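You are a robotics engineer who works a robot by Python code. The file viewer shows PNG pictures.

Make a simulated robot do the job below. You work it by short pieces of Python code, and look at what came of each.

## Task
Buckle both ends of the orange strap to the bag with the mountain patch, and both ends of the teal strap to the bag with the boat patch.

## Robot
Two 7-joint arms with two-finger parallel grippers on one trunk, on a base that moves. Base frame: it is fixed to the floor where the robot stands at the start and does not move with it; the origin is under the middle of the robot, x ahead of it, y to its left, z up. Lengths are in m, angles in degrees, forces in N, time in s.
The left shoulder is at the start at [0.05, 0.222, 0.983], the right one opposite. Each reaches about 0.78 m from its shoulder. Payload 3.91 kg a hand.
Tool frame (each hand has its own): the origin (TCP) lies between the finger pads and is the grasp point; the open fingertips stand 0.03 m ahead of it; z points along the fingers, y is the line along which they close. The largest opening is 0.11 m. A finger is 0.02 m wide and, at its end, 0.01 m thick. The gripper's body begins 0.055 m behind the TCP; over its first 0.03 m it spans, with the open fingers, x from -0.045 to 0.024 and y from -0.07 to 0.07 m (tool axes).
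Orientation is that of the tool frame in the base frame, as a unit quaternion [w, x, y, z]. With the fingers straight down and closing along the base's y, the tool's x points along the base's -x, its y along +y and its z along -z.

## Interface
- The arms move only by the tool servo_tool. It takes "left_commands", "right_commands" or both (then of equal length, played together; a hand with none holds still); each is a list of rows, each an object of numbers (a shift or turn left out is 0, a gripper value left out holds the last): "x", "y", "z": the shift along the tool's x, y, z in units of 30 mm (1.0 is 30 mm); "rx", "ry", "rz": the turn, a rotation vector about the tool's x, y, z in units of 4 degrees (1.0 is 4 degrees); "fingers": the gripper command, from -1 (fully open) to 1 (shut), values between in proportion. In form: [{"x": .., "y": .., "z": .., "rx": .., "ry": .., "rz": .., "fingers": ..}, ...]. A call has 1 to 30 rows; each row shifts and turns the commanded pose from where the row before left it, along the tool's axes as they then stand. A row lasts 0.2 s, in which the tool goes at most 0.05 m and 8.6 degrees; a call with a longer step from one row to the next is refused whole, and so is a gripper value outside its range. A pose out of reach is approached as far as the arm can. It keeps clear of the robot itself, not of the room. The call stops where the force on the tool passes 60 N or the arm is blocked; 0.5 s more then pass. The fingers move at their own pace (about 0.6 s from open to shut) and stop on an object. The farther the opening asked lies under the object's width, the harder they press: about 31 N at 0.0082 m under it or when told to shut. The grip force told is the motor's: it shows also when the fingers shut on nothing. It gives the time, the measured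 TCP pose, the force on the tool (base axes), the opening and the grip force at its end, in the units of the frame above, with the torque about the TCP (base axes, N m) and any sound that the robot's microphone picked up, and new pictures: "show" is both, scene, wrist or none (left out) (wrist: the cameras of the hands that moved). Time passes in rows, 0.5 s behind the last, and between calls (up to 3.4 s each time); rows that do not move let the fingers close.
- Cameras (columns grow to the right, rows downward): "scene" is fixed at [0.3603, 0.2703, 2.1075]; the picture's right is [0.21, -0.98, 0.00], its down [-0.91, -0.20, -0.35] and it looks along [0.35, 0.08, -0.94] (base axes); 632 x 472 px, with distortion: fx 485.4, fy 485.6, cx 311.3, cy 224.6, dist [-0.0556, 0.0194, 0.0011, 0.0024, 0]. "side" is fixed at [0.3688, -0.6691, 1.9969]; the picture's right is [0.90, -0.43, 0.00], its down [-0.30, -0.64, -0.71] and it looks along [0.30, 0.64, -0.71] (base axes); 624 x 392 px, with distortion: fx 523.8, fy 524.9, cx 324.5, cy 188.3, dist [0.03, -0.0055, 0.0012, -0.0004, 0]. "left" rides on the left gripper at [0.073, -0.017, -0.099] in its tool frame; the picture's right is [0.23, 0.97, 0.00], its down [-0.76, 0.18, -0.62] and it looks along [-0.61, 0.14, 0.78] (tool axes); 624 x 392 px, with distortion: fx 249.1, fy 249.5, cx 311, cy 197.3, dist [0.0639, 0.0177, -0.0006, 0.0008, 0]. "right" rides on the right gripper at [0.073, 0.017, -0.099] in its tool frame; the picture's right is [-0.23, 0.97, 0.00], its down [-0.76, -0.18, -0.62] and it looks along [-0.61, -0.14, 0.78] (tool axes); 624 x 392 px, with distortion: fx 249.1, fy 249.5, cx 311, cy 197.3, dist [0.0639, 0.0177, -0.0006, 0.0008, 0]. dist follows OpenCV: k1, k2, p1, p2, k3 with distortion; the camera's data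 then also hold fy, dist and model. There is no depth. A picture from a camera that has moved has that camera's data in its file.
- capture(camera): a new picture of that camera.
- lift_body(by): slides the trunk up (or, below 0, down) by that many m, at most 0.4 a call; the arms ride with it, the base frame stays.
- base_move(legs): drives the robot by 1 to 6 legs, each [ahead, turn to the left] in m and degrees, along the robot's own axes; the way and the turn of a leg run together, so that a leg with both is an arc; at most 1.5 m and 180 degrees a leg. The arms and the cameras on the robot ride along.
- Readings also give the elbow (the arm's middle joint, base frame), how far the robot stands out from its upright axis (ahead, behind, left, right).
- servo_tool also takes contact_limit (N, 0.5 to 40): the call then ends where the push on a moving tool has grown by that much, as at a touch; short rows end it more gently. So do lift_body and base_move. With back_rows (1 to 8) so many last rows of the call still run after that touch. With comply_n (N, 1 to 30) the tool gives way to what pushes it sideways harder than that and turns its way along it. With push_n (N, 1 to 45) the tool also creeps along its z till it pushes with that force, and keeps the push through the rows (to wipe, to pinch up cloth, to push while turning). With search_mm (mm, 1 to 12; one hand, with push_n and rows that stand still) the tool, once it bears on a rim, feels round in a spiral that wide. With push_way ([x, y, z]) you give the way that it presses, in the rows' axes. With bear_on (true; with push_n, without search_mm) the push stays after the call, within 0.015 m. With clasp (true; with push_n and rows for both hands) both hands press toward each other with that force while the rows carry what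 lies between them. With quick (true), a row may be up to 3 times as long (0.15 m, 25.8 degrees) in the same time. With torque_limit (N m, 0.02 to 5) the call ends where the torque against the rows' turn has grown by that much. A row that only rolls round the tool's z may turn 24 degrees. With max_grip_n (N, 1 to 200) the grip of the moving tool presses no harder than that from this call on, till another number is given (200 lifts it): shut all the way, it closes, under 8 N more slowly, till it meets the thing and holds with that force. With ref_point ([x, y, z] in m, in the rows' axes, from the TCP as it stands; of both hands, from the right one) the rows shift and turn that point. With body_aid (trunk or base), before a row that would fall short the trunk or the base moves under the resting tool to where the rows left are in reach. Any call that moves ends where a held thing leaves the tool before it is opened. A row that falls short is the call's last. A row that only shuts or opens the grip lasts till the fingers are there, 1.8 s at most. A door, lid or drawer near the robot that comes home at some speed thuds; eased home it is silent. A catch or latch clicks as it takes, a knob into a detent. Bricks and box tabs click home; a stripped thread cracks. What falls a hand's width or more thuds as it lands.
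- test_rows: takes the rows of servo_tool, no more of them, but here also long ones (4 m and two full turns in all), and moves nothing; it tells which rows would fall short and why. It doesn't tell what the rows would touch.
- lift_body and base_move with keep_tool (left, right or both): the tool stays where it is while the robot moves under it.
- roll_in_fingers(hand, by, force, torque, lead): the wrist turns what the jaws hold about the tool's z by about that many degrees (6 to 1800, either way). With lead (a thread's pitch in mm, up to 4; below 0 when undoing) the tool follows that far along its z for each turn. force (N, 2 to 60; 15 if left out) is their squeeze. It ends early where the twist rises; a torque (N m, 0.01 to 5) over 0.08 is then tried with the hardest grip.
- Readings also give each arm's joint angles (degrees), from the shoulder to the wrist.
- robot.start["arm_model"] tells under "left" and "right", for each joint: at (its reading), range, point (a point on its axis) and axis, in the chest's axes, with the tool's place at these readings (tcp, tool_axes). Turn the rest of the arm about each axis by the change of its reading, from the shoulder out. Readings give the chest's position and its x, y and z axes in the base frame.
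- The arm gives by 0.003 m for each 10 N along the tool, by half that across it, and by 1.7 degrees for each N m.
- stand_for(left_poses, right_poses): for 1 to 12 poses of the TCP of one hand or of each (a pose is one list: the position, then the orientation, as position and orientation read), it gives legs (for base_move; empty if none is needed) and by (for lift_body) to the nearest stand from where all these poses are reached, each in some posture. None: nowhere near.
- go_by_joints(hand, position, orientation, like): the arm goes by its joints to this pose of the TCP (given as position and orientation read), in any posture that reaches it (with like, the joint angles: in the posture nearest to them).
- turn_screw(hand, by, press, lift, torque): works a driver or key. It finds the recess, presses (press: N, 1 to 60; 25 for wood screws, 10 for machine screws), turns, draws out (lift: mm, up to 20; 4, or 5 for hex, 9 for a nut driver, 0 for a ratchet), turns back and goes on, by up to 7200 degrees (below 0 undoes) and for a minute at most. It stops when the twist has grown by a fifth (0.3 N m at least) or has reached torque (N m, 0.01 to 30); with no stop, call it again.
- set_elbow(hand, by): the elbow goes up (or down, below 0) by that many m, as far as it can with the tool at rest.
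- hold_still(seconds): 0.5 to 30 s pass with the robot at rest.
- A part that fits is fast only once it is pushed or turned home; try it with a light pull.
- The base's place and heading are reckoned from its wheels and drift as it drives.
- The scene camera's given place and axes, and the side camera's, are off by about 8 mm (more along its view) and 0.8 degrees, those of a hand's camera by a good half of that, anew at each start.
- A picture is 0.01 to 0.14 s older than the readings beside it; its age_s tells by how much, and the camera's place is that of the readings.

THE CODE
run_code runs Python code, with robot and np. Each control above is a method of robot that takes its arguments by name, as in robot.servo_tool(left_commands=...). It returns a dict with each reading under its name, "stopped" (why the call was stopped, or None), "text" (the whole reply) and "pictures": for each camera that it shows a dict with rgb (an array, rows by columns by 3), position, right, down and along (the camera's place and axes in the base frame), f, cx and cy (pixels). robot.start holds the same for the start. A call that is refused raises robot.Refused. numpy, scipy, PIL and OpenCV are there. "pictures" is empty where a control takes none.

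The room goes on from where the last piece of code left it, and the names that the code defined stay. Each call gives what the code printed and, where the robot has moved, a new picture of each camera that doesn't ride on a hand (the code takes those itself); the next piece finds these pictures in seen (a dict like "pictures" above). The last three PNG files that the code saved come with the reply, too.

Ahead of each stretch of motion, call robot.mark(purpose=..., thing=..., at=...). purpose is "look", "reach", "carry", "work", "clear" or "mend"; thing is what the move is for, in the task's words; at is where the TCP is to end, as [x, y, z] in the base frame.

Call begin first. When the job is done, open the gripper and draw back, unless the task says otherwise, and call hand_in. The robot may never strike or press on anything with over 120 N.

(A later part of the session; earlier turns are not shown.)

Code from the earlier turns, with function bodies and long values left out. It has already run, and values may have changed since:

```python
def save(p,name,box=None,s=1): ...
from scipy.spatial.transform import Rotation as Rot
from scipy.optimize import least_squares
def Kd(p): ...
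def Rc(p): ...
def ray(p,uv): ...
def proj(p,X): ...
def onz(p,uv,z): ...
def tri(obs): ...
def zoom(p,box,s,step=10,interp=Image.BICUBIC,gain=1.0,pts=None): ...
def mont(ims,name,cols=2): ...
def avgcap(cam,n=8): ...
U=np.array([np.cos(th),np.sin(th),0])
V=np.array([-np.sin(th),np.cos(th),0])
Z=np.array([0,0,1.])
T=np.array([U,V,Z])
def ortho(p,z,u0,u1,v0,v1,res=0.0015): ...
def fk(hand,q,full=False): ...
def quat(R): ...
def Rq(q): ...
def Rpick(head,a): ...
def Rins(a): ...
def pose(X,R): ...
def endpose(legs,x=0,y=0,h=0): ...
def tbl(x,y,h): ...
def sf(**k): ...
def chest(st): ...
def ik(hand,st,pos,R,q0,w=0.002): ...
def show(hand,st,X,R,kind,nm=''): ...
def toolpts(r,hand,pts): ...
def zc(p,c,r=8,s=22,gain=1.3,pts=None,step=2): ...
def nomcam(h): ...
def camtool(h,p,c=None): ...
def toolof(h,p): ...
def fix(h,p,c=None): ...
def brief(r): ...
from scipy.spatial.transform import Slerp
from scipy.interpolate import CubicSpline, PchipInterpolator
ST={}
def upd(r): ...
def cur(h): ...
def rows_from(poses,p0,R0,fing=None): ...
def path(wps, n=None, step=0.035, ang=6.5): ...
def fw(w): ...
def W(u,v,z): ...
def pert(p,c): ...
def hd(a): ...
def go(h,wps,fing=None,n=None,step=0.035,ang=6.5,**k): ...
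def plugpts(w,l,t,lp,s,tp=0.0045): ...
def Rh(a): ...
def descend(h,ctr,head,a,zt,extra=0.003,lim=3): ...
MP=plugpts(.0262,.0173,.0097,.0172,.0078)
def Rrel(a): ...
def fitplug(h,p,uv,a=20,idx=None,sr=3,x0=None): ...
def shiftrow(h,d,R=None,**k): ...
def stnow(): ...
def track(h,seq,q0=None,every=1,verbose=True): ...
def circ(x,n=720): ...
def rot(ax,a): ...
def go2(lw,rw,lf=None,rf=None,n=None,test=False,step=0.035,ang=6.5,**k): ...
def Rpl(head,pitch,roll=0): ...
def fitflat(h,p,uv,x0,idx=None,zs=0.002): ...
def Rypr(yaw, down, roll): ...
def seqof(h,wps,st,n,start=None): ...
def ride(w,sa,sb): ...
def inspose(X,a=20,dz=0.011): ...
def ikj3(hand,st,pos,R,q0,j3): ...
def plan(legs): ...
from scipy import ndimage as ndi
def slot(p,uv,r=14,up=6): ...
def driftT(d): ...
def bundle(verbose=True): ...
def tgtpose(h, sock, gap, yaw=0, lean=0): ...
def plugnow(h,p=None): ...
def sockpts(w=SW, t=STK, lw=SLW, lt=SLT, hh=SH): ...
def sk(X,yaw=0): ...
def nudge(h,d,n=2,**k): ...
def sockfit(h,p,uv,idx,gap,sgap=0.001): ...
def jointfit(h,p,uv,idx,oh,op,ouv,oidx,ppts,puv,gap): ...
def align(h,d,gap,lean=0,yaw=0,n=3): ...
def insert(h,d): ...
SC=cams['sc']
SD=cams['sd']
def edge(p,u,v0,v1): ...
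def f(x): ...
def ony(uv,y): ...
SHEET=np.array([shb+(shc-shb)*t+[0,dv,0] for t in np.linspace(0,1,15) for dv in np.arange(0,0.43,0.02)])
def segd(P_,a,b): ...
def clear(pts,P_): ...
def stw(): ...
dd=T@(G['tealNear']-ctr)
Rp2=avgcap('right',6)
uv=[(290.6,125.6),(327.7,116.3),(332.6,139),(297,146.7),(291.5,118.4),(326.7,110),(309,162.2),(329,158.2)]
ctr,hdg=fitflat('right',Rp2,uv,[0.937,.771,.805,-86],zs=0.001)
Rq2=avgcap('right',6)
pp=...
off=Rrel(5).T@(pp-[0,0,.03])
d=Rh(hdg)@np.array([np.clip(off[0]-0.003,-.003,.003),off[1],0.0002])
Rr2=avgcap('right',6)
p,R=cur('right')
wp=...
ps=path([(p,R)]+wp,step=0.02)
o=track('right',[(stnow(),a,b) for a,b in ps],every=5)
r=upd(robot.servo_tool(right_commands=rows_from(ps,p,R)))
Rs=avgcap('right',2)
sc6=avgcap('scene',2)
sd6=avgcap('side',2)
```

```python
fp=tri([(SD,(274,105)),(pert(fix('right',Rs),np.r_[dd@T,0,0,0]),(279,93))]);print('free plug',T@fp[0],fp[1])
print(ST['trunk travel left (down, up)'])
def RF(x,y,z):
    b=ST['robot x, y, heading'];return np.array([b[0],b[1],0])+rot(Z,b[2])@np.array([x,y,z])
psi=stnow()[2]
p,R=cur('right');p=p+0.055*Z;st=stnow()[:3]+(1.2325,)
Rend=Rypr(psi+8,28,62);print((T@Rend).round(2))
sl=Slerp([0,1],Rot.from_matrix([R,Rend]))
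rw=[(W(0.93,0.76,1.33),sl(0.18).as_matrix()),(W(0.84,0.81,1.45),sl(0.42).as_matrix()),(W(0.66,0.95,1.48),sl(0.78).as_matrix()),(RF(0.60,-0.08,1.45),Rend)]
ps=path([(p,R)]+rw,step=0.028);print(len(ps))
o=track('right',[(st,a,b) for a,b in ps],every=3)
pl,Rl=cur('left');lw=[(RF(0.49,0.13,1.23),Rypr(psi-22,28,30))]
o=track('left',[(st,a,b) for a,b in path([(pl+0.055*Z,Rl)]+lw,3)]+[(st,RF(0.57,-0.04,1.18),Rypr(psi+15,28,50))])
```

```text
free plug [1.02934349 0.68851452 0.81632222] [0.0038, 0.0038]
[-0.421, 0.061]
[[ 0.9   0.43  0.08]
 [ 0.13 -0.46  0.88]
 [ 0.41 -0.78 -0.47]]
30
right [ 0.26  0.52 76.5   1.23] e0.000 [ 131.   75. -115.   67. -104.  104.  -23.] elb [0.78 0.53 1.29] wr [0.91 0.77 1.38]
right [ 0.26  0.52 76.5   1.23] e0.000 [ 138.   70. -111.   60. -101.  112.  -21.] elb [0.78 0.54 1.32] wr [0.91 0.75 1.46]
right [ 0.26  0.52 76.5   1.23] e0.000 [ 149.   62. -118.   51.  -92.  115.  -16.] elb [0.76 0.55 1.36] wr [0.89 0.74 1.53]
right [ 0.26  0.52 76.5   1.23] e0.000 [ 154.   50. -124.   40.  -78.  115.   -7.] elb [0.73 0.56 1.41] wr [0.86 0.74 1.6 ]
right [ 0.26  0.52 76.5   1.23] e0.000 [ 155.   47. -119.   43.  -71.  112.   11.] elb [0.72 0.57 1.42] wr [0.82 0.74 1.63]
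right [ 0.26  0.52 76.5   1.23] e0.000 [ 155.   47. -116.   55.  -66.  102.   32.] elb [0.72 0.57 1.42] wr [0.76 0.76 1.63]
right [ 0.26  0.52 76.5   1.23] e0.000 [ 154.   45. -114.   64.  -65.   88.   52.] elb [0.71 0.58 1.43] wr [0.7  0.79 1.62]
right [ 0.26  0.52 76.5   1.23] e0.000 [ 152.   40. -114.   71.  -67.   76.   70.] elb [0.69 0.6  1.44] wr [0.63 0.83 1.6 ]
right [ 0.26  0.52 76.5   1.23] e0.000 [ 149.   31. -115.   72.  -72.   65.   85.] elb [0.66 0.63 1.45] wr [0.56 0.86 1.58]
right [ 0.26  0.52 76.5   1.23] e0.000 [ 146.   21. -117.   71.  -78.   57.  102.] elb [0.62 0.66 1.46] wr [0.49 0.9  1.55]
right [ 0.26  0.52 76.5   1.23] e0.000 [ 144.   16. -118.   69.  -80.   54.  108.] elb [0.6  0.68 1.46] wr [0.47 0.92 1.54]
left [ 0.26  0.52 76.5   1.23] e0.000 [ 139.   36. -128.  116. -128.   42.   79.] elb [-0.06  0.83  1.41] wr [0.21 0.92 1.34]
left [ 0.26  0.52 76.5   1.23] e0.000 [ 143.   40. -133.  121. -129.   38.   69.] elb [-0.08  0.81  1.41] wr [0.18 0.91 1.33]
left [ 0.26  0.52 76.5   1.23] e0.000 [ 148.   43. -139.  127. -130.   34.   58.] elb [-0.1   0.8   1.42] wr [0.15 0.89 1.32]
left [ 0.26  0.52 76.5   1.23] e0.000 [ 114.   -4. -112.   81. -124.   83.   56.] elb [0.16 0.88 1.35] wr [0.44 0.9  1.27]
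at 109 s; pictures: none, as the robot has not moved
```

```python
robot.mark(purpose='carry',thing='teal strap over the sheet',at=[float(x) for x in rw[-1][0]])
r=upd(robot.lift_body(by=0.055));brief(r)
p,R=cur('right');sl=Slerp([0,1],Rot.from_matrix([R,Rend]))
rw=[(W(0.925,0.77,1.32),sl(0.30).as_matrix()),(W(0.84,0.84,1.45),sl(0.58).as_matrix()),(W(0.66,0.97,1.485),sl(0.85).as_matrix()),(RF(0.60,-0.08,1.45),Rend)]
lw=[(RF(0.50,0.13,1.23),Rypr(psi-15,30,30))]
o=track('right',[(stnow(),a,b) for a,b in path([(p,R)]+rw,30,step=0.028)],every=4)
go2(lw,rw,n=30,test=True,step=0.028)
```

```text
stopped None t 109.9
left uvz [0.309  1.0874 1.2645] F [ 0.1  0.2 -0.1] w 0.0548 g 0.0 q [136.1, 31.8, -124.3, 109.5, -125.4, 45.5, 87.8]
right uvz [0.9679 0.7567 1.1846] F [ 0.   1.2 -0.6] w 0.026 g 31.1 q [131.2, 75.8, -117.0, 68.4, -104.4, 102.9, -23.1]
base (np.float64(0.264), np.float64(0.523), 76.5) chest [0.1623, 0.565, 1.232] out [0.598, 0.293, 0.435, 0.668]
right [ 0.26  0.52 76.5   1.23] e0.000 [ 132.   75. -116.   67. -104.  104.  -23.] elb [0.78 0.53 1.29] wr [0.91 0.77 1.38]
right [ 0.26  0.52 76.5   1.23] e0.000 [ 140.   70. -108.   58.  -95.  112.  -12.] elb [0.78 0.53 1.32] wr [0.91 0.74 1.48]
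right [ 0.26  0.52 76.5   1.23] e0.000 [ 145.   60. -102.   48.  -88.  114.    3.] elb [0.76 0.56 1.36] wr [0.88 0.72 1.56]
right [ 0.26  0.52 76.5   1.23] e0.000 [145.  53. -97.  46. -81. 108.  23.] elb [0.74 0.58 1.39] wr [0.83 0.74 1.61]
right [ 0.26  0.52 76.5   1.23] e0.000 [143.  50. -94.  59. -78.  96.  47.] elb [0.73 0.59 1.4 ] wr [0.75 0.78 1.62]
right [ 0.26  0.52 76.5   1.23] e0.000 [140.  44. -93.  69. -81.  83.  71.] elb [0.71 0.62 1.41] wr [0.65 0.82 1.6 ]
right [ 0.26  0.52 76.5   1.23] e0.000 [137.  34. -95.  71. -87.  73.  89.] elb [0.68 0.66 1.42] wr [0.56 0.87 1.58]
right [ 0.26  0.52 76.5   1.23] e0.000 [134.  21. -98.  69. -96.  66. 107.] elb [0.63 0.7  1.43] wr [0.47 0.92 1.54]
right [ 0.26  0.52 76.5   1.23] e0.000 [133.  20. -98.  69. -97.  65. 109.] elb [0.62 0.7  1.43] wr [0.47 0.92 1.54]
30 every row is in reach
at 110 s; pictures: scene, side
```

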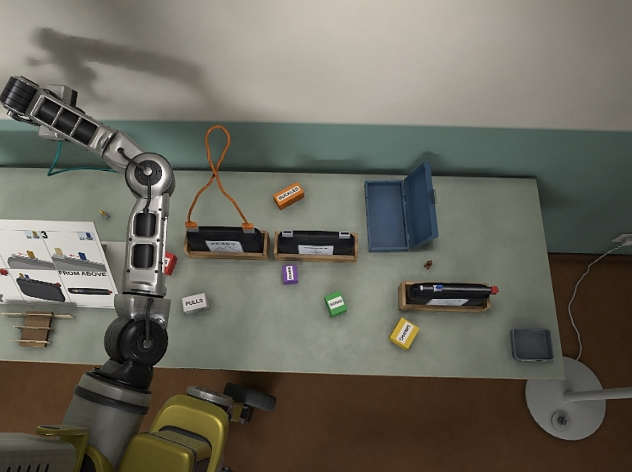

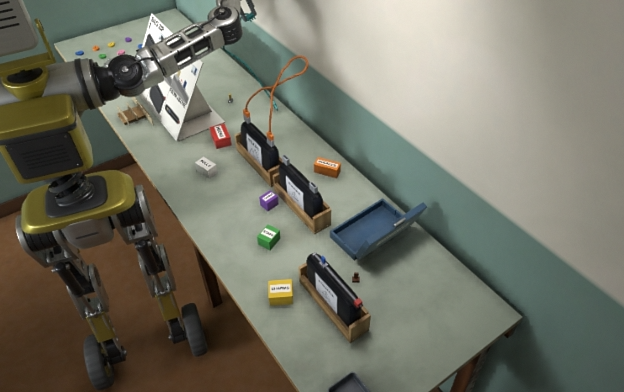

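```python
rw1=[(W(0.94,0.755,1.30),sl(0.22).as_matrix()),(W(0.90,0.755,1.43),sl(0.45).as_matrix())]
ps=path([(p,R)]+rw1,step=0.022);print(len(ps),robot.test_rows(right_commands=rows_from(ps,p,R))['text'])
r=upd(robot.servo_tool(right_commands=rows_from(ps,p,R)));brief(r)
Rs=avgcap('right',1);sc6=avgcap('scene',1);sd6=avgcap('side',1);Ls=avgcap('left',1)
mont([zoom(sc6,(0,50,200,260),4,step=20),zoom(sd6,(150,0,350,170),4,step=20)],'a.png');zoom(Rs,(0,0,624,300),2,step=50).save('b.png')
```

```text
14 every row is in reach
stopped None t 113.3
left uvz [0.3094 1.0877 1.2657] F [ 0.6 -0.2  0.5] w 0.0548 g 0.1 q [136.0, 31.8, -124.2, 109.6, -125.6, 45.5, 87.9]
right uvz [0.8987 0.7554 1.4301] F [ 0.8  1.  -0.1] w 0.026 g 30.7 q [157.2, 55.9, -116.9, 39.2, -80.7, 115.2, -2.9]
base (np.float64(0.264), np.float64(0.523), 76.5) chest [0.1616, 0.5636, 1.2345] out [0.597, 0.293, 0.435, 0.629]
at 114 s; pictures: scene, side, a.png, b.png
```

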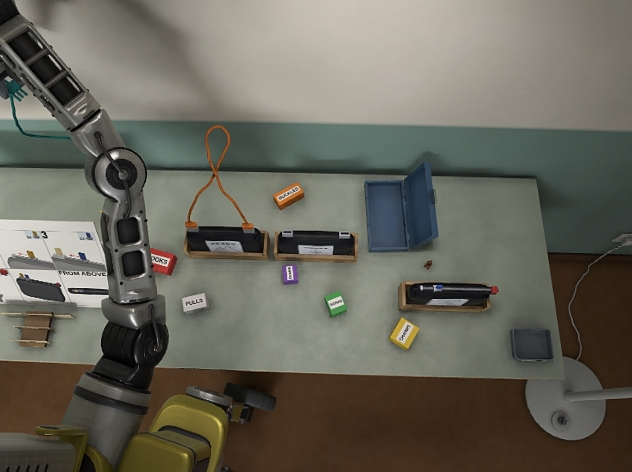

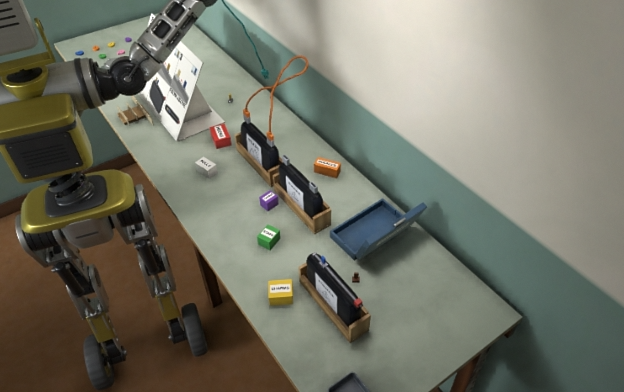

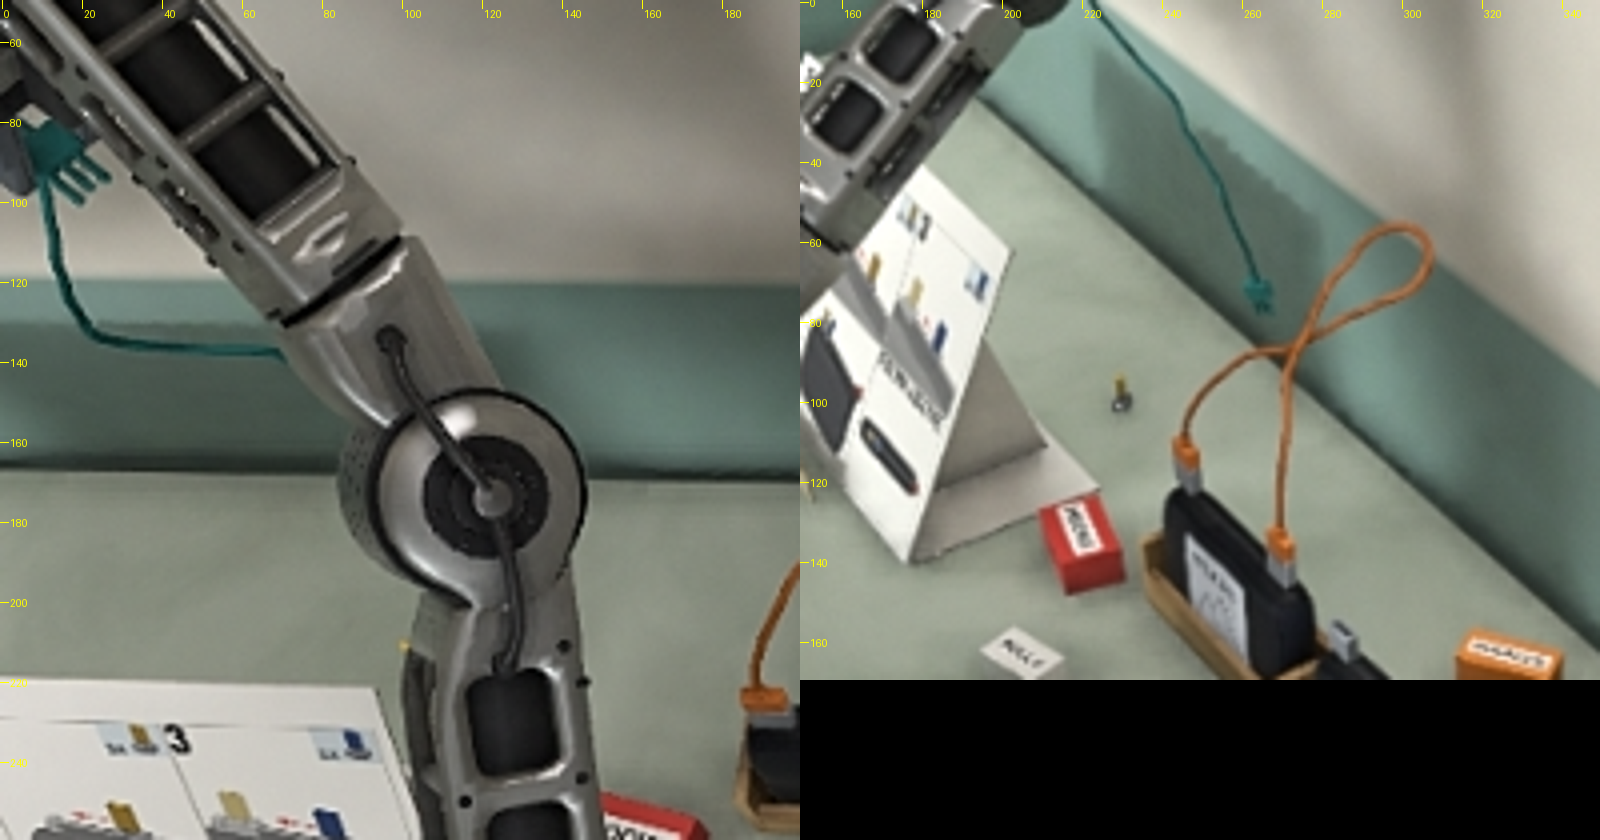

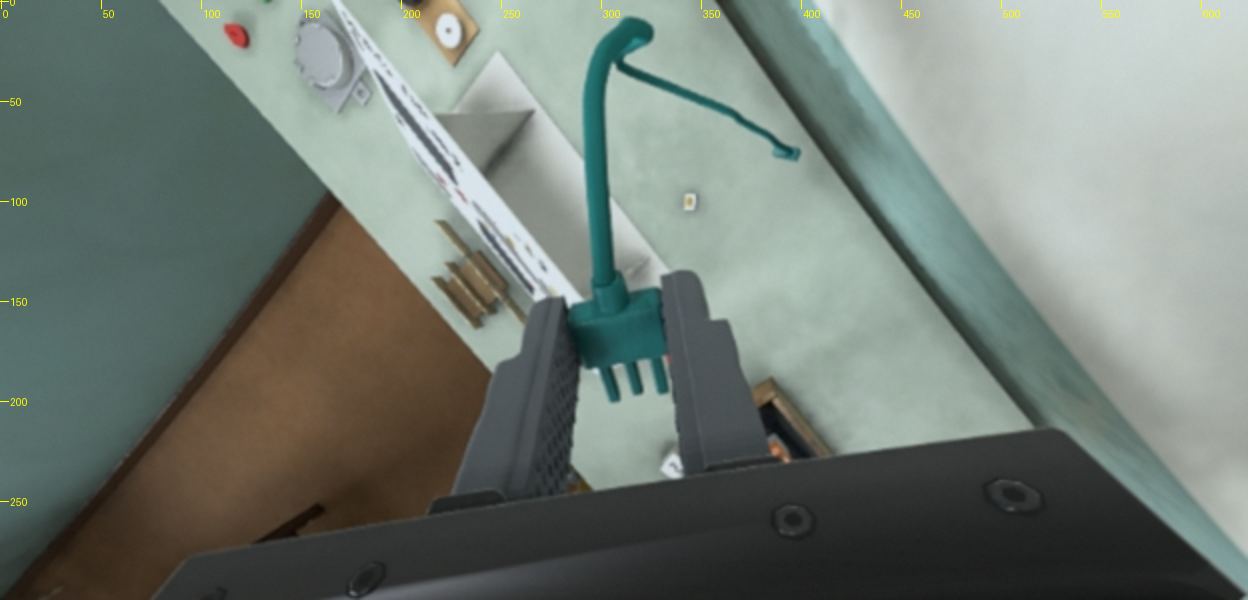

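```python
def wcam(h,p): return pert(fix(h,p),np.r_[dd@T,0,0,0])
fp=tri([(SD,(264,73)),(wcam('right',Rs),(393,77))]);print('free plug',T@fp[0],fp[1]);print('held',T@cur('right')[0]+dd,(T@cur('right')[1]).round(2))
for a,b in [((24,133),(310,33)),((68,137),(350,52)),((12,100),(322,15))]:
    x=tri([(SC,a),(wcam('right',Rs),b)]);print(T@x[0],x[1])
r=robot.capture(camera='side');p_=r['pictures']['side'];print(np.abs(p_['rgb'][50:90,240:290].astype(int)-sd6['rgb'][50:90,240:290]).max())
```

```text
free plug [1.04450724 0.78403863 0.89947045] [0.0104, 0.0104]
held [0.92513832 0.74696474 1.43060225] [[ 0.49  0.87  0.05]
 [ 0.79 -0.47  0.4 ]
 [ 0.37 -0.16 -0.91]]
[0.9631199  0.87479706 1.1852109 ] [0.0066, 0.0066]
[0.99839248 0.83372222 1.0979476 ] [0.019, 0.019]
[0.98053454 0.84383511 1.2868435 ] [0.004, 0.004]
84
at 117 s; pictures: none, as the robot has not moved
```

```python
p,R=cur('right');Rend=Rypr(psi+18,-8,75);sl=Slerp([0,1],Rot.from_matrix([R,Rend]));print(np.degrees(Rot.from_matrix(R.T@Rend).magnitude()))
rw=[(W(0.85,0.78,1.58),sl(0.42).as_matrix()),(W(0.76,0.85,1.68),sl(0.75).as_matrix()),(W(0.60,0.96,1.70),sl(0.95).as_matrix()),(RF(0.53,0.02,1.67),Rend)]
for w in rw: print((T@w[0]).round(2),'x',(T@w[1][:,0]).round(2),'z',(T@w[1][:,2]).round(2))
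o=track('right',[(stnow(),a,b) for a,b in path([(p,R)]+rw,30,step=0.028)],every=3)
lw=[(RF(0.47,0.13,1.20),Rypr(psi-15,25,5))]
o=track('left',[(stnow(),*lw[0]),(stnow(),RF(0.52,-0.06,1.16),Rypr(psi+10,20,0))])
go2(lw,rw,n=30,test=True,step=0.028)
```

```text
85.3993084786845
[0.85 0.78 1.58] x [0.73 0.48 0.49] z [-0.14  0.8  -0.58]
[0.76 0.85 1.68] x [0.89 0.21 0.41] z [-0.15  0.97 -0.18]
[0.6  0.96 1.7 ] x [0.95 0.07 0.29] z [-0.1   0.99  0.08]
[0.37 1.04 1.67] x [0.97 0.04 0.26] z [-0.08  0.99  0.14]
right [ 0.26  0.52 76.5   1.23] e0.000 [ 157.   53. -118.   34.  -78.  115.   -4.] elb [0.73 0.55 1.41] wr [0.89 0.67 1.61]
right [ 0.26  0.52 76.5   1.23] e0.091 [ 158.   39. -142.    8.  -44.  114.   -5.] elb [0.69 0.58 1.45] wr [0.88 0.64 1.66]
right [ 0.26  0.52 76.5   1.23] e0.145 [ 161.   38. -132.    8.  -41.  107.   11.] elb [0.68 0.57 1.46] wr [0.86 0.62 1.68]
right [ 0.26  0.52 76.5   1.23] e0.130 [ 161.   33. -130.    8.  -33.   96.   25.] elb [0.66 0.58 1.47] wr [0.82 0.64 1.7 ]
right [ 0.26  0.52 76.5   1.23] e0.000 [ 165.   35. -129.   26.  -31.   76.   41.] elb [0.67 0.56 1.47] wr [0.78 0.67 1.71]
right [ 0.26  0.52 76.5   1.23] e0.000 [ 168.   35. -131.   45.  -33.   56.   55.] elb [0.66 0.55 1.48] wr [0.71 0.72 1.71]
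right [ 0.26  0.52 76.5   1.23] e0.000 [ 169.   30. -135.   55.  -36.   38.   69.] elb [0.64 0.55 1.49] wr [0.64 0.76 1.69]
right [ 0.26  0.52 76.5   1.23] e0.000 [ 169.   21. -140.   59.  -37.   28.   82.] elb [0.6  0.57 1.51] wr [0.57 0.79 1.68]
right [ 0.26  0.52 76.5   1.23] e0.000 [ 169.    9. -145.   58.  -37.   22.   93.] elb [0.54 0.58 1.52] wr [0.49 0.82 1.67]
right [ 0.26  0.52 76.5   1.23] e0.000 [ 168.   -2. -147.   55.  -45.   20.  111.] elb [0.49 0.6  1.52] wr [0.41 0.85 1.65]
right [ 0.26  0.52 76.5   1.23] e0.000 [ 167.   -6. -147.   54.  -50.   20.  119.] elb [0.47 0.61 1.52] wr [0.38 0.86 1.64]
left [ 0.26  0.52 76.5   1.23] e0.000 [ 135.   47. -128.  135. -144.   54.   94.] elb [-0.11  0.83  1.38] wr [0.16 0.86 1.28]
left [ 0.26  0.52 76.5   1.23] e0.000 [ 104.   -3. -105.   94. -143.   96.  110.] elb [0.16 0.9  1.3 ] wr [0.43 0.84 1.23]
30 right hand would fall short: row 3, 4, 5 (row 3: joint 6 at its end (1 is at the shoulder); short by 0.008 m and 2.0 degrees; another posture of the arm reaches the last pose; with body_aid the robot looks for a place from which the rows are in reach)
at 119 s; pictures: scene, side
```

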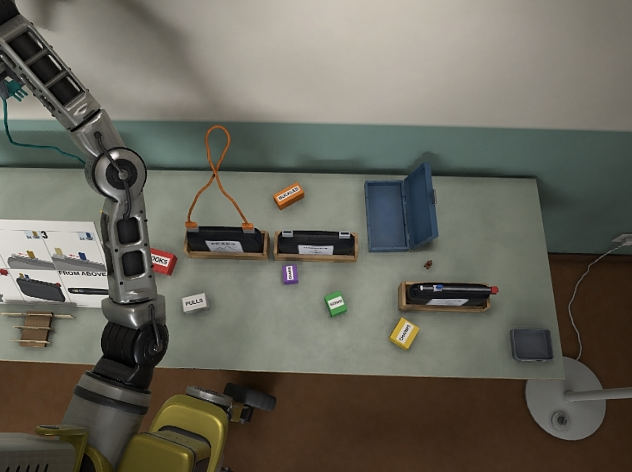

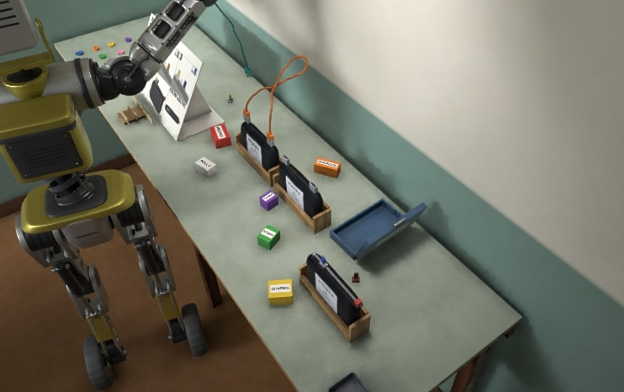

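```python
p,R=cur('right')
def viaW(wr,Rm): return (W(*wr)+0.19*Rm[:,2],Rm)
rw=[viaW((0.845,0.70,1.625),Rypr(72,36,42)),viaW((0.76,0.73,1.67),Rypr(72,6,58)),viaW((0.62,0.80,1.66),Rypr(79,-10,70)),viaW((0.43,0.86,1.625),Rypr(88,-10,75))]
for w in rw: print((T@w[0]).round(2),'x',(T@w[1][:,0]).round(2),'z',(T@w[1][:,2]).round(2))
lw=[(RF(0.47,0.13,1.20),Rypr(psi-22,25,5))]
ps=path([(p,R)]+rw,30,step=0.028);o=track('right',[(stnow(),a,b) for a,b in ps],every=5)
pl,Rl=cur('left');A=dict(left_commands=rows_from(path([(pl,Rl)]+lw,30),pl,Rl),right_commands=rows_from(ps,p,R))
t=robot.test_rows(**A)['text'];print(t)
```

```text
[0.89 0.85 1.51] x [0.77 0.21 0.6 ] z [ 0.25  0.77 -0.59]
[0.82 0.91 1.65] x [ 0.82 -0.21  0.53] z [ 0.31  0.95 -0.1 ]
[0.66 0.98 1.69] x [ 0.91 -0.24  0.34] z [0.19 0.97 0.17]
[0.44 1.05 1.66] x [ 0.96 -0.08  0.25] z [0.03 0.98 0.17]
right [ 0.26  0.52 76.5   1.23] e0.000 [ 157.   55. -117.   38.  -80.  114.   -2.] elb [0.74 0.54 1.4 ] wr [0.89 0.68 1.6 ]
right [ 0.26  0.52 76.5   1.23] e0.000 [ 156.   55. -112.   43.  -79.   93.   26.] elb [0.74 0.55 1.4 ] wr [0.86 0.69 1.62]
right [ 0.26  0.52 76.5   1.23] e0.000 [ 155.   47. -107.   41.  -79.   73.   46.] elb [0.71 0.57 1.43] wr [0.81 0.71 1.66]
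right [ 0.26  0.52 76.5   1.23] e0.000 [ 155.   42. -107.   50.  -85.   53.   72.] elb [0.7  0.58 1.44] wr [0.72 0.75 1.67]
right [ 0.26  0.52 76.5   1.23] e0.000 [ 154.   34. -109.   61.  -99.   40.  106.] elb [0.67 0.6  1.46] wr [0.61 0.8  1.66]
right [ 0.26  0.52 76.5   1.23] e0.000 [ 152.   22. -109.   61. -105.   40.  124.] elb [0.61 0.63 1.48] wr [0.5  0.84 1.65]
right [ 0.26  0.52 76.5   1.23] e0.000 [ 151.   13. -109.   62. -111.   40.  138.] elb [0.58 0.65 1.49] wr [0.43 0.86 1.63]
every row is in reach
at 119 s; pictures: scene, side
```

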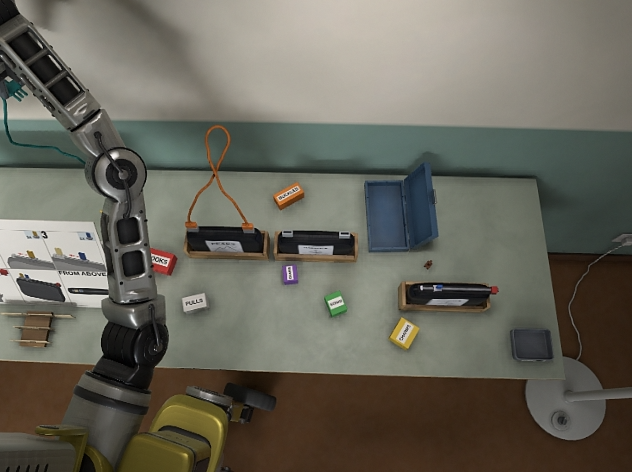

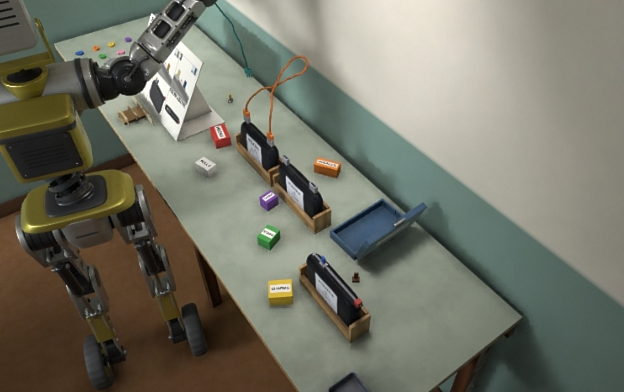

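```python
def path(wps,n=None,step=0.035,ang=6.5,ramp=2.5):
    Pp=np.array([w[0] for w in wps]);Rs=Rot.from_matrix([w[1] for w in wps])
    seg=[max(np.linalg.norm(Pp[i+1]-Pp[i])/step,np.degrees((Rs[i].inv()*Rs[i+1]).magnitude())/ang,1e-3) for i in range(len(wps)-1)]
    s=np.r_[0,np.cumsum(seg)]
    if n is None: n=max(2,int(np.ceil(s[-1]+ramp-.5)))
    v=np.minimum(1,np.minimum(np.arange(n)+1,n-np.arange(n))/ramp) if n>3 else np.ones(n)
    t=np.clip(np.cumsum(v)/v.sum()*s[-1],0,s[-1])
    f=PchipInterpolator(s,Pp@T.T) if len(wps)>2 else (lambda x:np.array([np.interp(x,s,(Pp@T.T)[:,k]) for k in range(3)]).T)
    return list(zip(f(t)@T,Slerp(s,Rs)(t).as_matrix()))
ps=path([(p,R)]+rw,30,step=0.028,ramp=7)
A=dict(left_commands=rows_from(path([(pl,Rl)]+lw,30),pl,Rl,fw(0.06)),right_commands=rows_from(ps,p,R))
t=robot.test_rows(**A)['text'];print(t)
if t.startswith('every'):
    r=upd(robot.servo_tool(**A));brief(r)
    Lt=avgcap('left',1);Rt_=avgcap('right',1)
    mont([zoom(Lt,(0,0,624,300),2,step=50),zoom(Rt_,(0,0,624,300),2,step=50)],'b.png',1)
```

```text
every row is in reach
stopped None t 125.1
left uvz [0.2435 1.0116 1.2   ] F [ 0.5  0.6 -0.8] w 0.0599 g 0.0 q [128.2, 56.0, -121.0, 134.3, -141.0, 47.9, 79.1]
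right uvz [0.4359 1.05   1.6589] F [-0.5  0.7 -0.2] w 0.026 g 31.1 q [151.8, 12.1, -111.2, 60.8, -108.3, 39.7, 137.7]
base (np.float64(0.264), np.float64(0.523), 76.5) chest [0.1615, 0.5634, 1.2347] out [0.587, 0.293, 0.527, 0.34]
at 125 s; pictures: scene, side, b.png
```

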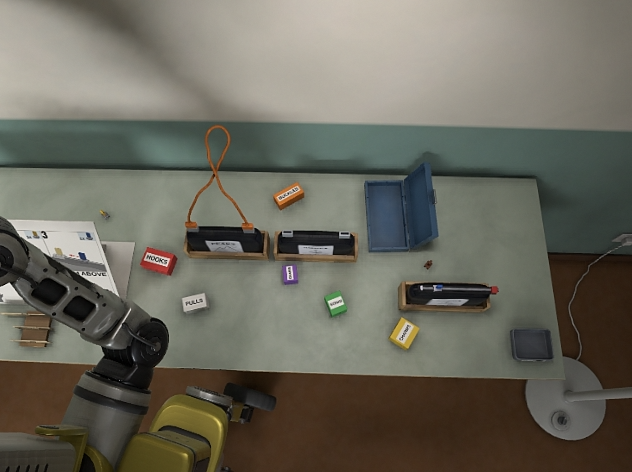

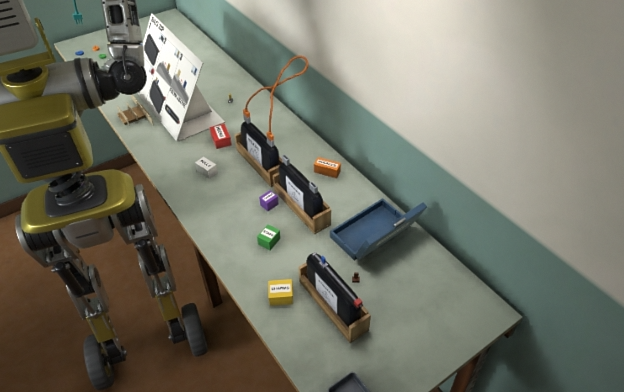

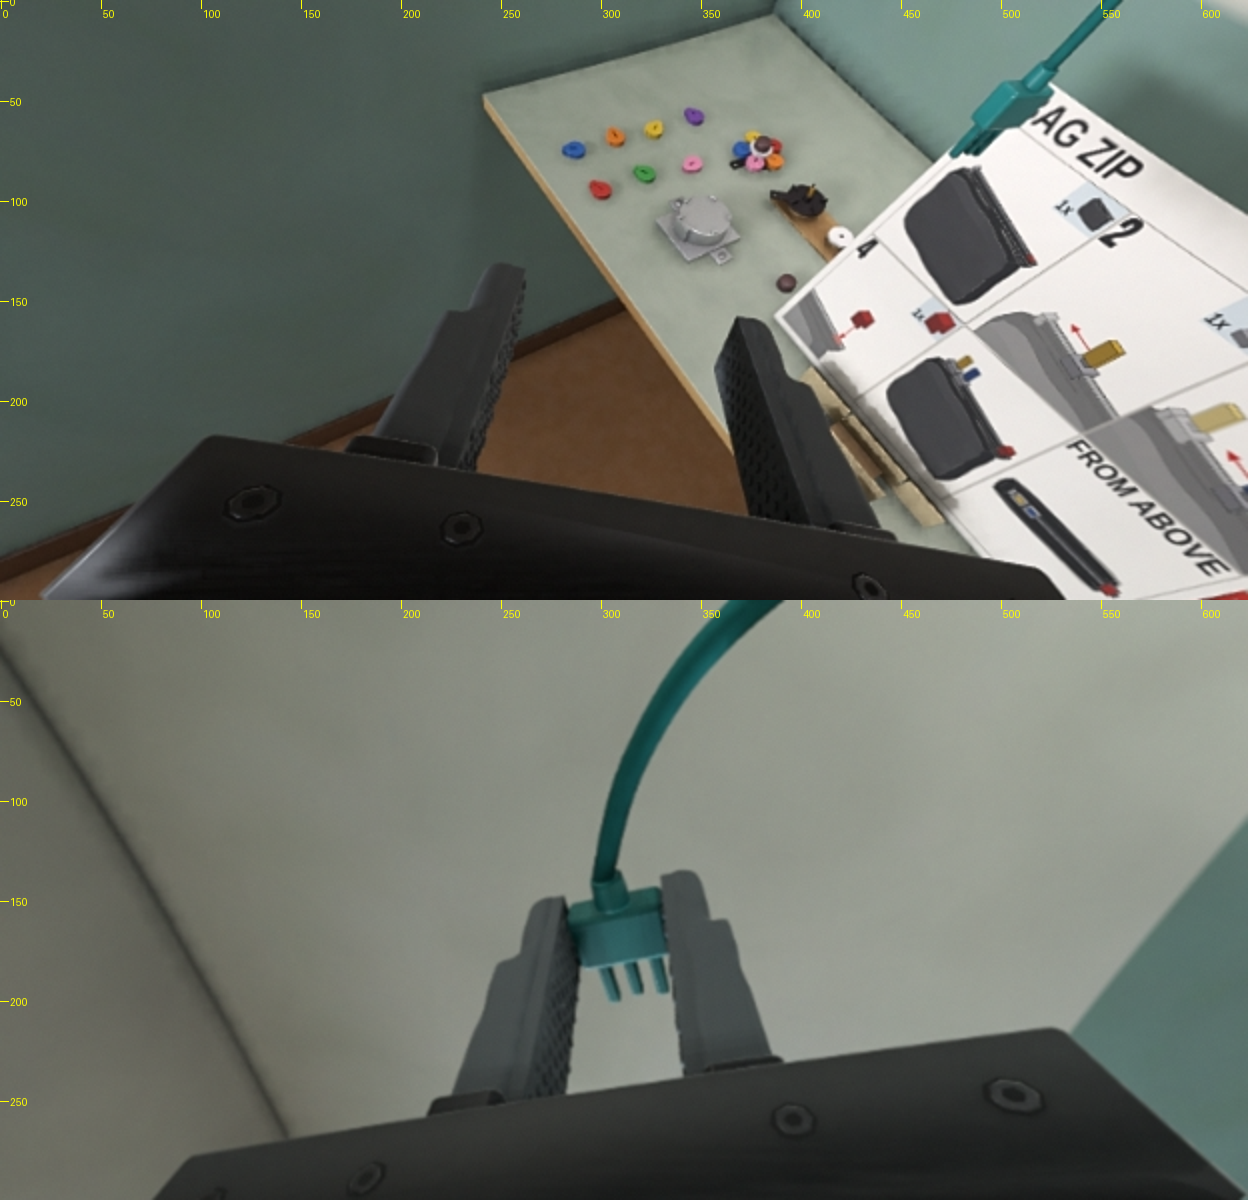

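```python
def tealc(p,box):
    a=p['rgb'][box[1]:box[3],box[0]:box[2]].astype(int);m=(a[...,1]-a[...,0]>45)&(a[...,2]-a[...,0]>45)&(abs(a[...,1]-a[...,2])<25)&(a[...,0]<0.5*a[...,1])
    m=ndi.binary_opening(m,iterations=3)
    if not m.any(): return None
    y,x=ndi.center_of_mass(m);return round(x+box[0],1),round(y+box[1],1)
for i in range(6):
    p_=robot.capture(camera='left')['pictures']['left'];print(tealc(p_,(380,0,624,140)))
    r=upd(robot.hold_still(seconds=0.5))
print(r['time_s'])
Lt=avgcap('left',4);sd7=avgcap('side',4)
mont([zoom(Lt,(440,0,570,110),7,step=10),zoom(sd7,(55,0,105,42),18,step=5)],'a.png')
```

```text
(np.float64(513.8), np.float64(39.1))
(np.float64(513.4), np.float64(39.2))
(np.float64(514.0), np.float64(38.4))
(np.float64(515.8), np.float64(36.5))
(np.float64(514.8), np.float64(37.6))
(np.float64(515.8), np.float64(36.5))
132.2
at 133 s; pictures: scene, side, a.png
```

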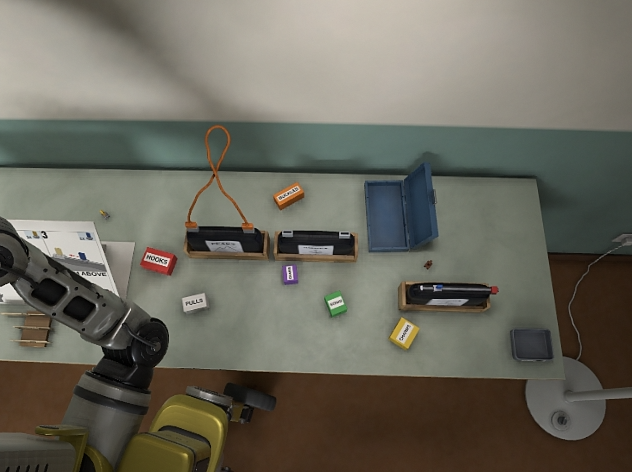

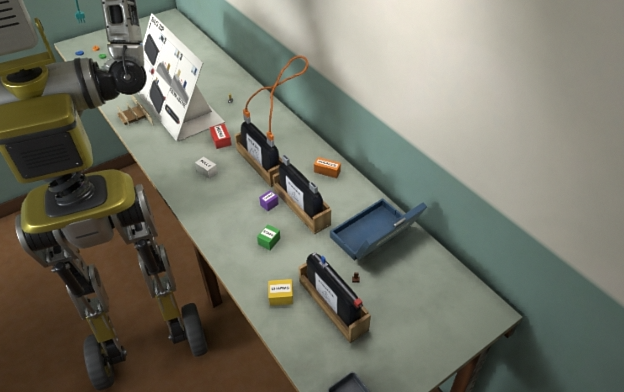

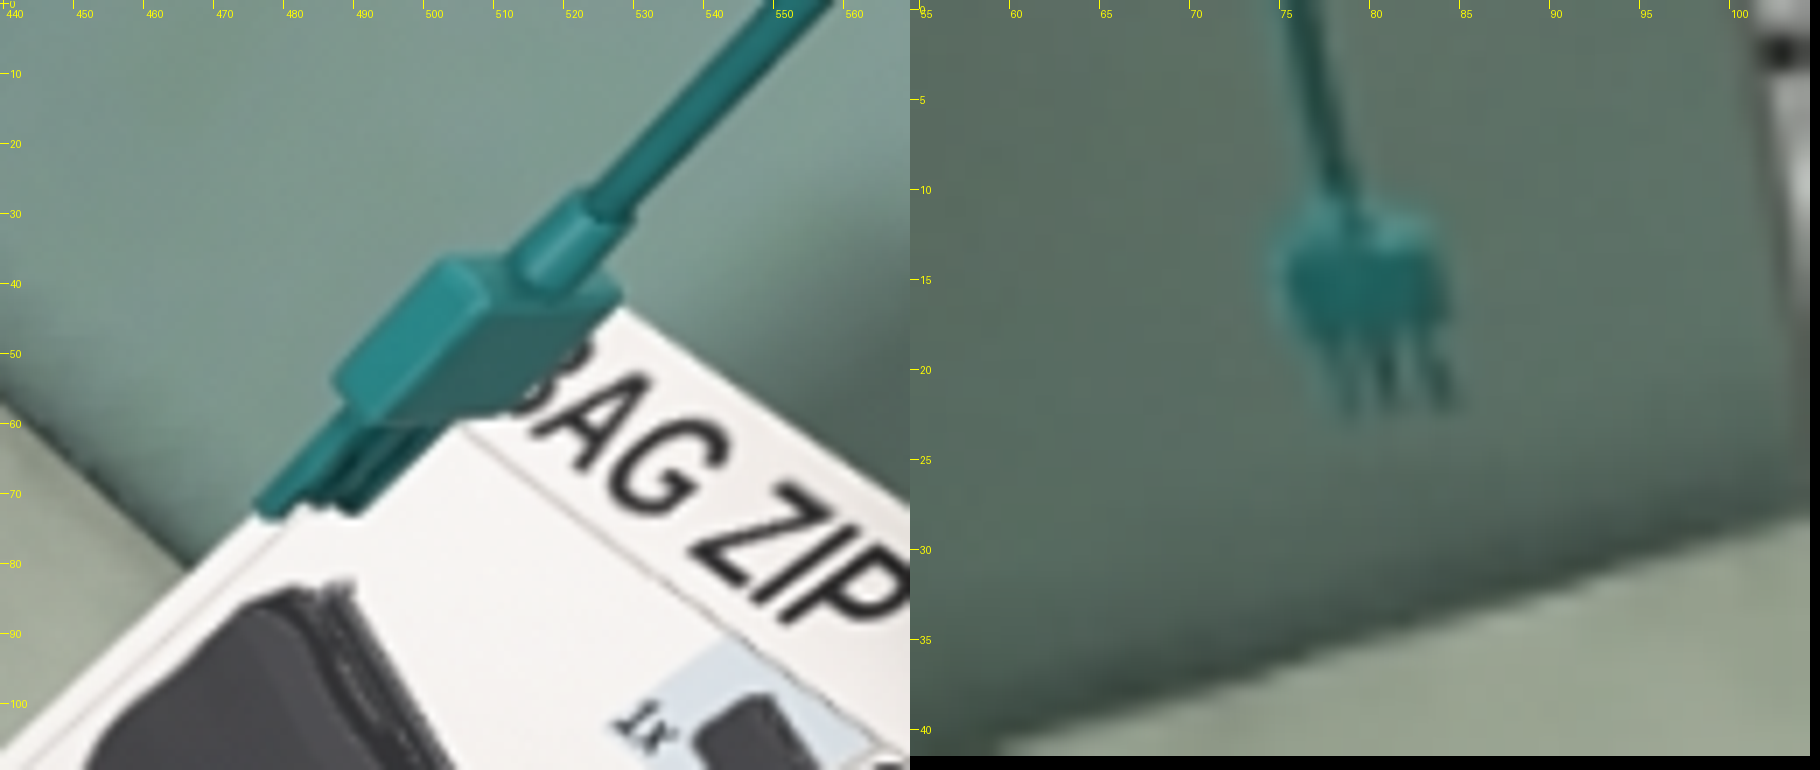

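```python
MP9=np.r_[MP,[[.0173/2,-.0131,-.00485]]]
def fitfree(cam,uv,idx,X0,R0,extra=None):
    def f(x):
        Rm=Rot.from_rotvec(x[3:]).as_matrix()@R0;res=[(proj(cam,x[:3]+MP9[idx]@Rm.T)-np.array(uv)).ravel()/.6]
        if extra: res.append(extra(x[:3],Rm))
        return np.concatenate(res)
    s=least_squares(f,np.r_[X0,0,0,0],x_scale=[.002]*3+[.03]*3);Rm=Rot.from_rotvec(s.x[3:]).as_matrix()@R0
    sg=np.sqrt(np.diag(np.linalg.inv(s.jac.T@s.jac)))
    print('pos',(T@s.x[:3]).round(4),'prongs',(T@Rm[:,0]).round(3),'width',(T@Rm[:,1]).round(3),'face',(T@Rm[:,2]).round(3),'rms',(s.fun.std()*.6).round(2),(sg[:3]*1000).round(1),np.degrees(sg[3:]).round(1));return s.x[:3],Rm
R0=rot(Z,85)@np.array([-Z,-V,-U]).T
FX,FR=fitfree(fix('left',Lt),[(510,42),(529.5,42.5),(511,59),(492.5,61),(503.5,35.5),(479,74),(490,73.3),(486.5,54)],[0,1,2,3,4,6,7,8],W(0.42,1.07,1.17),R0)
print(proj(SD,FX+dd@T),proj(SD,FX+dd@T+MP[6:8]@FR.T))
b=ST['robot x, y, heading'];print('robot frame',rot(Z,-b[2])@(FX-[b[0],b[1],0]))
def catchpose(X,Rm,a,back=0):
    Rt=Rm@Rrel(a).T;tip=X-Rm@np.array([0.003,0,0.005]);return tip-(0.03+back)*Rt[:,2],Rt
for a in (20,28):
    cp=catchpose(FX,FR,a);print((T@cp[1]).round(2))
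    p,R=cur('left');o=track('left',[(stnow(),*w) for w in path([(p,R),catchpose(FX,FR,a,0.05),cp],5)],every=2)
```

```text
pos [0.5193 1.0706 1.1618] prongs [-0.105  0.04  -0.994] width [ 0.966 -0.234 -0.112] face [-0.237 -0.971 -0.014] rms 0.36 [3.3 1.8 1.7] [1.1 0.7 1.3]
[[78.49491682 16.05672624]] [[77.70955651 23.98245866]
 [82.84207802 23.61757848]]
robot frame [ 0.59208862 -0.12070787  1.16175853]
[[ 0.18  0.97  0.19]
 [ 0.29 -0.23  0.93]
 [ 0.94 -0.11 -0.33]]
left [ 0.26  0.52 76.5   1.23] e0.000 [ 124.   40. -116.  130. -143.   58.   91.] elb [-0.07  0.86  1.36] wr [0.21 0.86 1.28]
left [ 0.26  0.52 76.5   1.23] e0.000 [ 112.   -2. -105.   95. -140.   83.   99.] elb [0.16 0.89 1.34] wr [0.43 0.83 1.26]
left [ 0.26  0.52 76.5   1.23] e0.000 [ 106.  -11. -108.   75. -142.   79.   96.] elb [0.2  0.88 1.31] wr [0.48 0.87 1.24]
[[ 0.2   0.97  0.16]
 [ 0.42 -0.23  0.88]
 [ 0.88 -0.11 -0.45]]
left [ 0.26  0.52 76.5   1.23] e0.000 [ 124.   40. -116.  129. -141.   58.   90.] elb [-0.06  0.86  1.36] wr [0.21 0.86 1.28]
left [ 0.26  0.52 76.5   1.23] e0.000 [ 113.   -3. -103.   91. -131.   80.   94.] elb [0.16 0.88 1.35] wr [0.44 0.84 1.29]
left [ 0.26  0.52 76.5   1.23] e0.000 [ 108.  -12. -106.   71. -132.   77.   90.] elb [0.2  0.87 1.32] wr [0.49 0.88 1.26]
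at 137 s; pictures: none, as the robot has not moved
```

```python
robot.mark(purpose='reach',thing='second end of the teal strap',at=[float(x) for x in catchpose(FX,FR,22)[0]])
cp=catchpose(FX,FR,22,0.04);p,R=cur('left')
mid=(cp[0]-0.03*cp[1][:,2]-0.07*cp[1][:,1]*-1,Slerp([0,1],Rot.from_matrix([R,cp[1]]))(0.75).as_matrix());print(T@p,T@mid[0],T@cp[0])
ps=path([(p,R),mid,cp],step=0.025,ramp=4);t=robot.test_rows(left_commands=rows_from(ps,p,R))['text'];print(len(ps),t)
if t.startswith('every') and (mid[0]-cp[0])@U<0:
    r=upd(robot.servo_tool(left_commands=rows_from(ps,p,R,fw(0.05))));brief(r)
    Lu=avgcap('left',1);zoom(Lu,(250,70,380,190),9,step=5,gain=1.2).save('a.png')
```

```text
[0.24506724 1.01091875 1.20091619] [0.57034291 0.96738169 1.1928757 ] [0.50814809 1.01123508 1.18992896]
20 every row is in reach
at 137 s; pictures: scene, side
```

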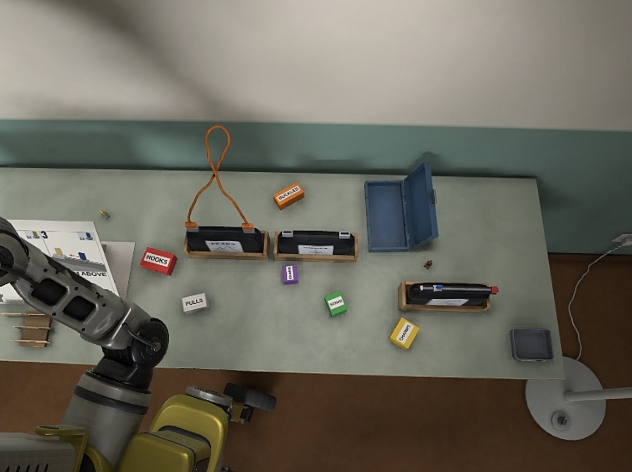

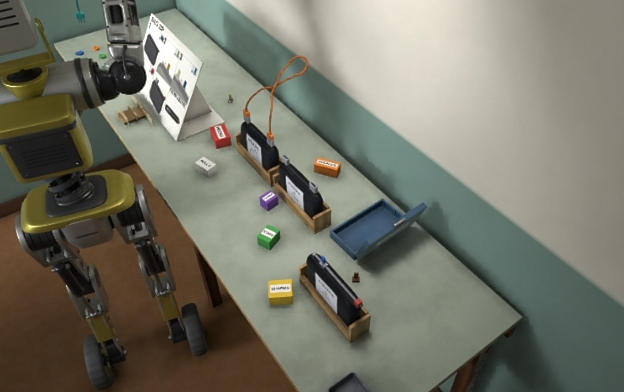

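```python
mid=(W(0.44,0.995,1.196),mid[1])
ps=path([(p,R),mid,cp],step=0.025,ramp=4);t=robot.test_rows(left_commands=rows_from(ps,p,R))['text'];print(len(ps),t)
if t.startswith('every'):
    r=upd(robot.servo_tool(left_commands=rows_from(ps,p,R,fw(0.05))));brief(r)
    for i in range(4):
        print(tealc(robot.capture(camera='left')['pictures']['left'],(250,60,380,190)));r=upd(robot.hold_still(seconds=0.5))
    Lu=avgcap('left',2);zoom(Lu,(250,70,380,190),9,step=5,gain=1.2).save('a.png')
```

```text
15 every row is in reach
stopped None t 141.5
left uvz [0.5078 1.008  1.187 ] F [0.9 0.3 0.2] w 0.0498 g 0.1 q [112.9, -11.5, -108.8, 83.5, -133.9, 82.6, 100.3]
right uvz [0.4367 1.0502 1.6585] F [ 0.5 -0.3  0.3] w 0.026 g 30.2 q [151.8, 12.1, -111.2, 60.8, -108.3, 39.8, 137.7]
base (np.float64(0.264), np.float64(0.523), 76.5) chest [0.1616, 0.5635, 1.2346] out [0.587, 0.293, 0.293, 0.34]
(np.float64(306.1), np.float64(126.5))
(np.float64(307.2), np.float64(123.5))
(np.float64(306.1), np.float64(127.3))
(np.float64(306.0), np.float64(128.0))
at 144 s; pictures: scene, side, a.png
```

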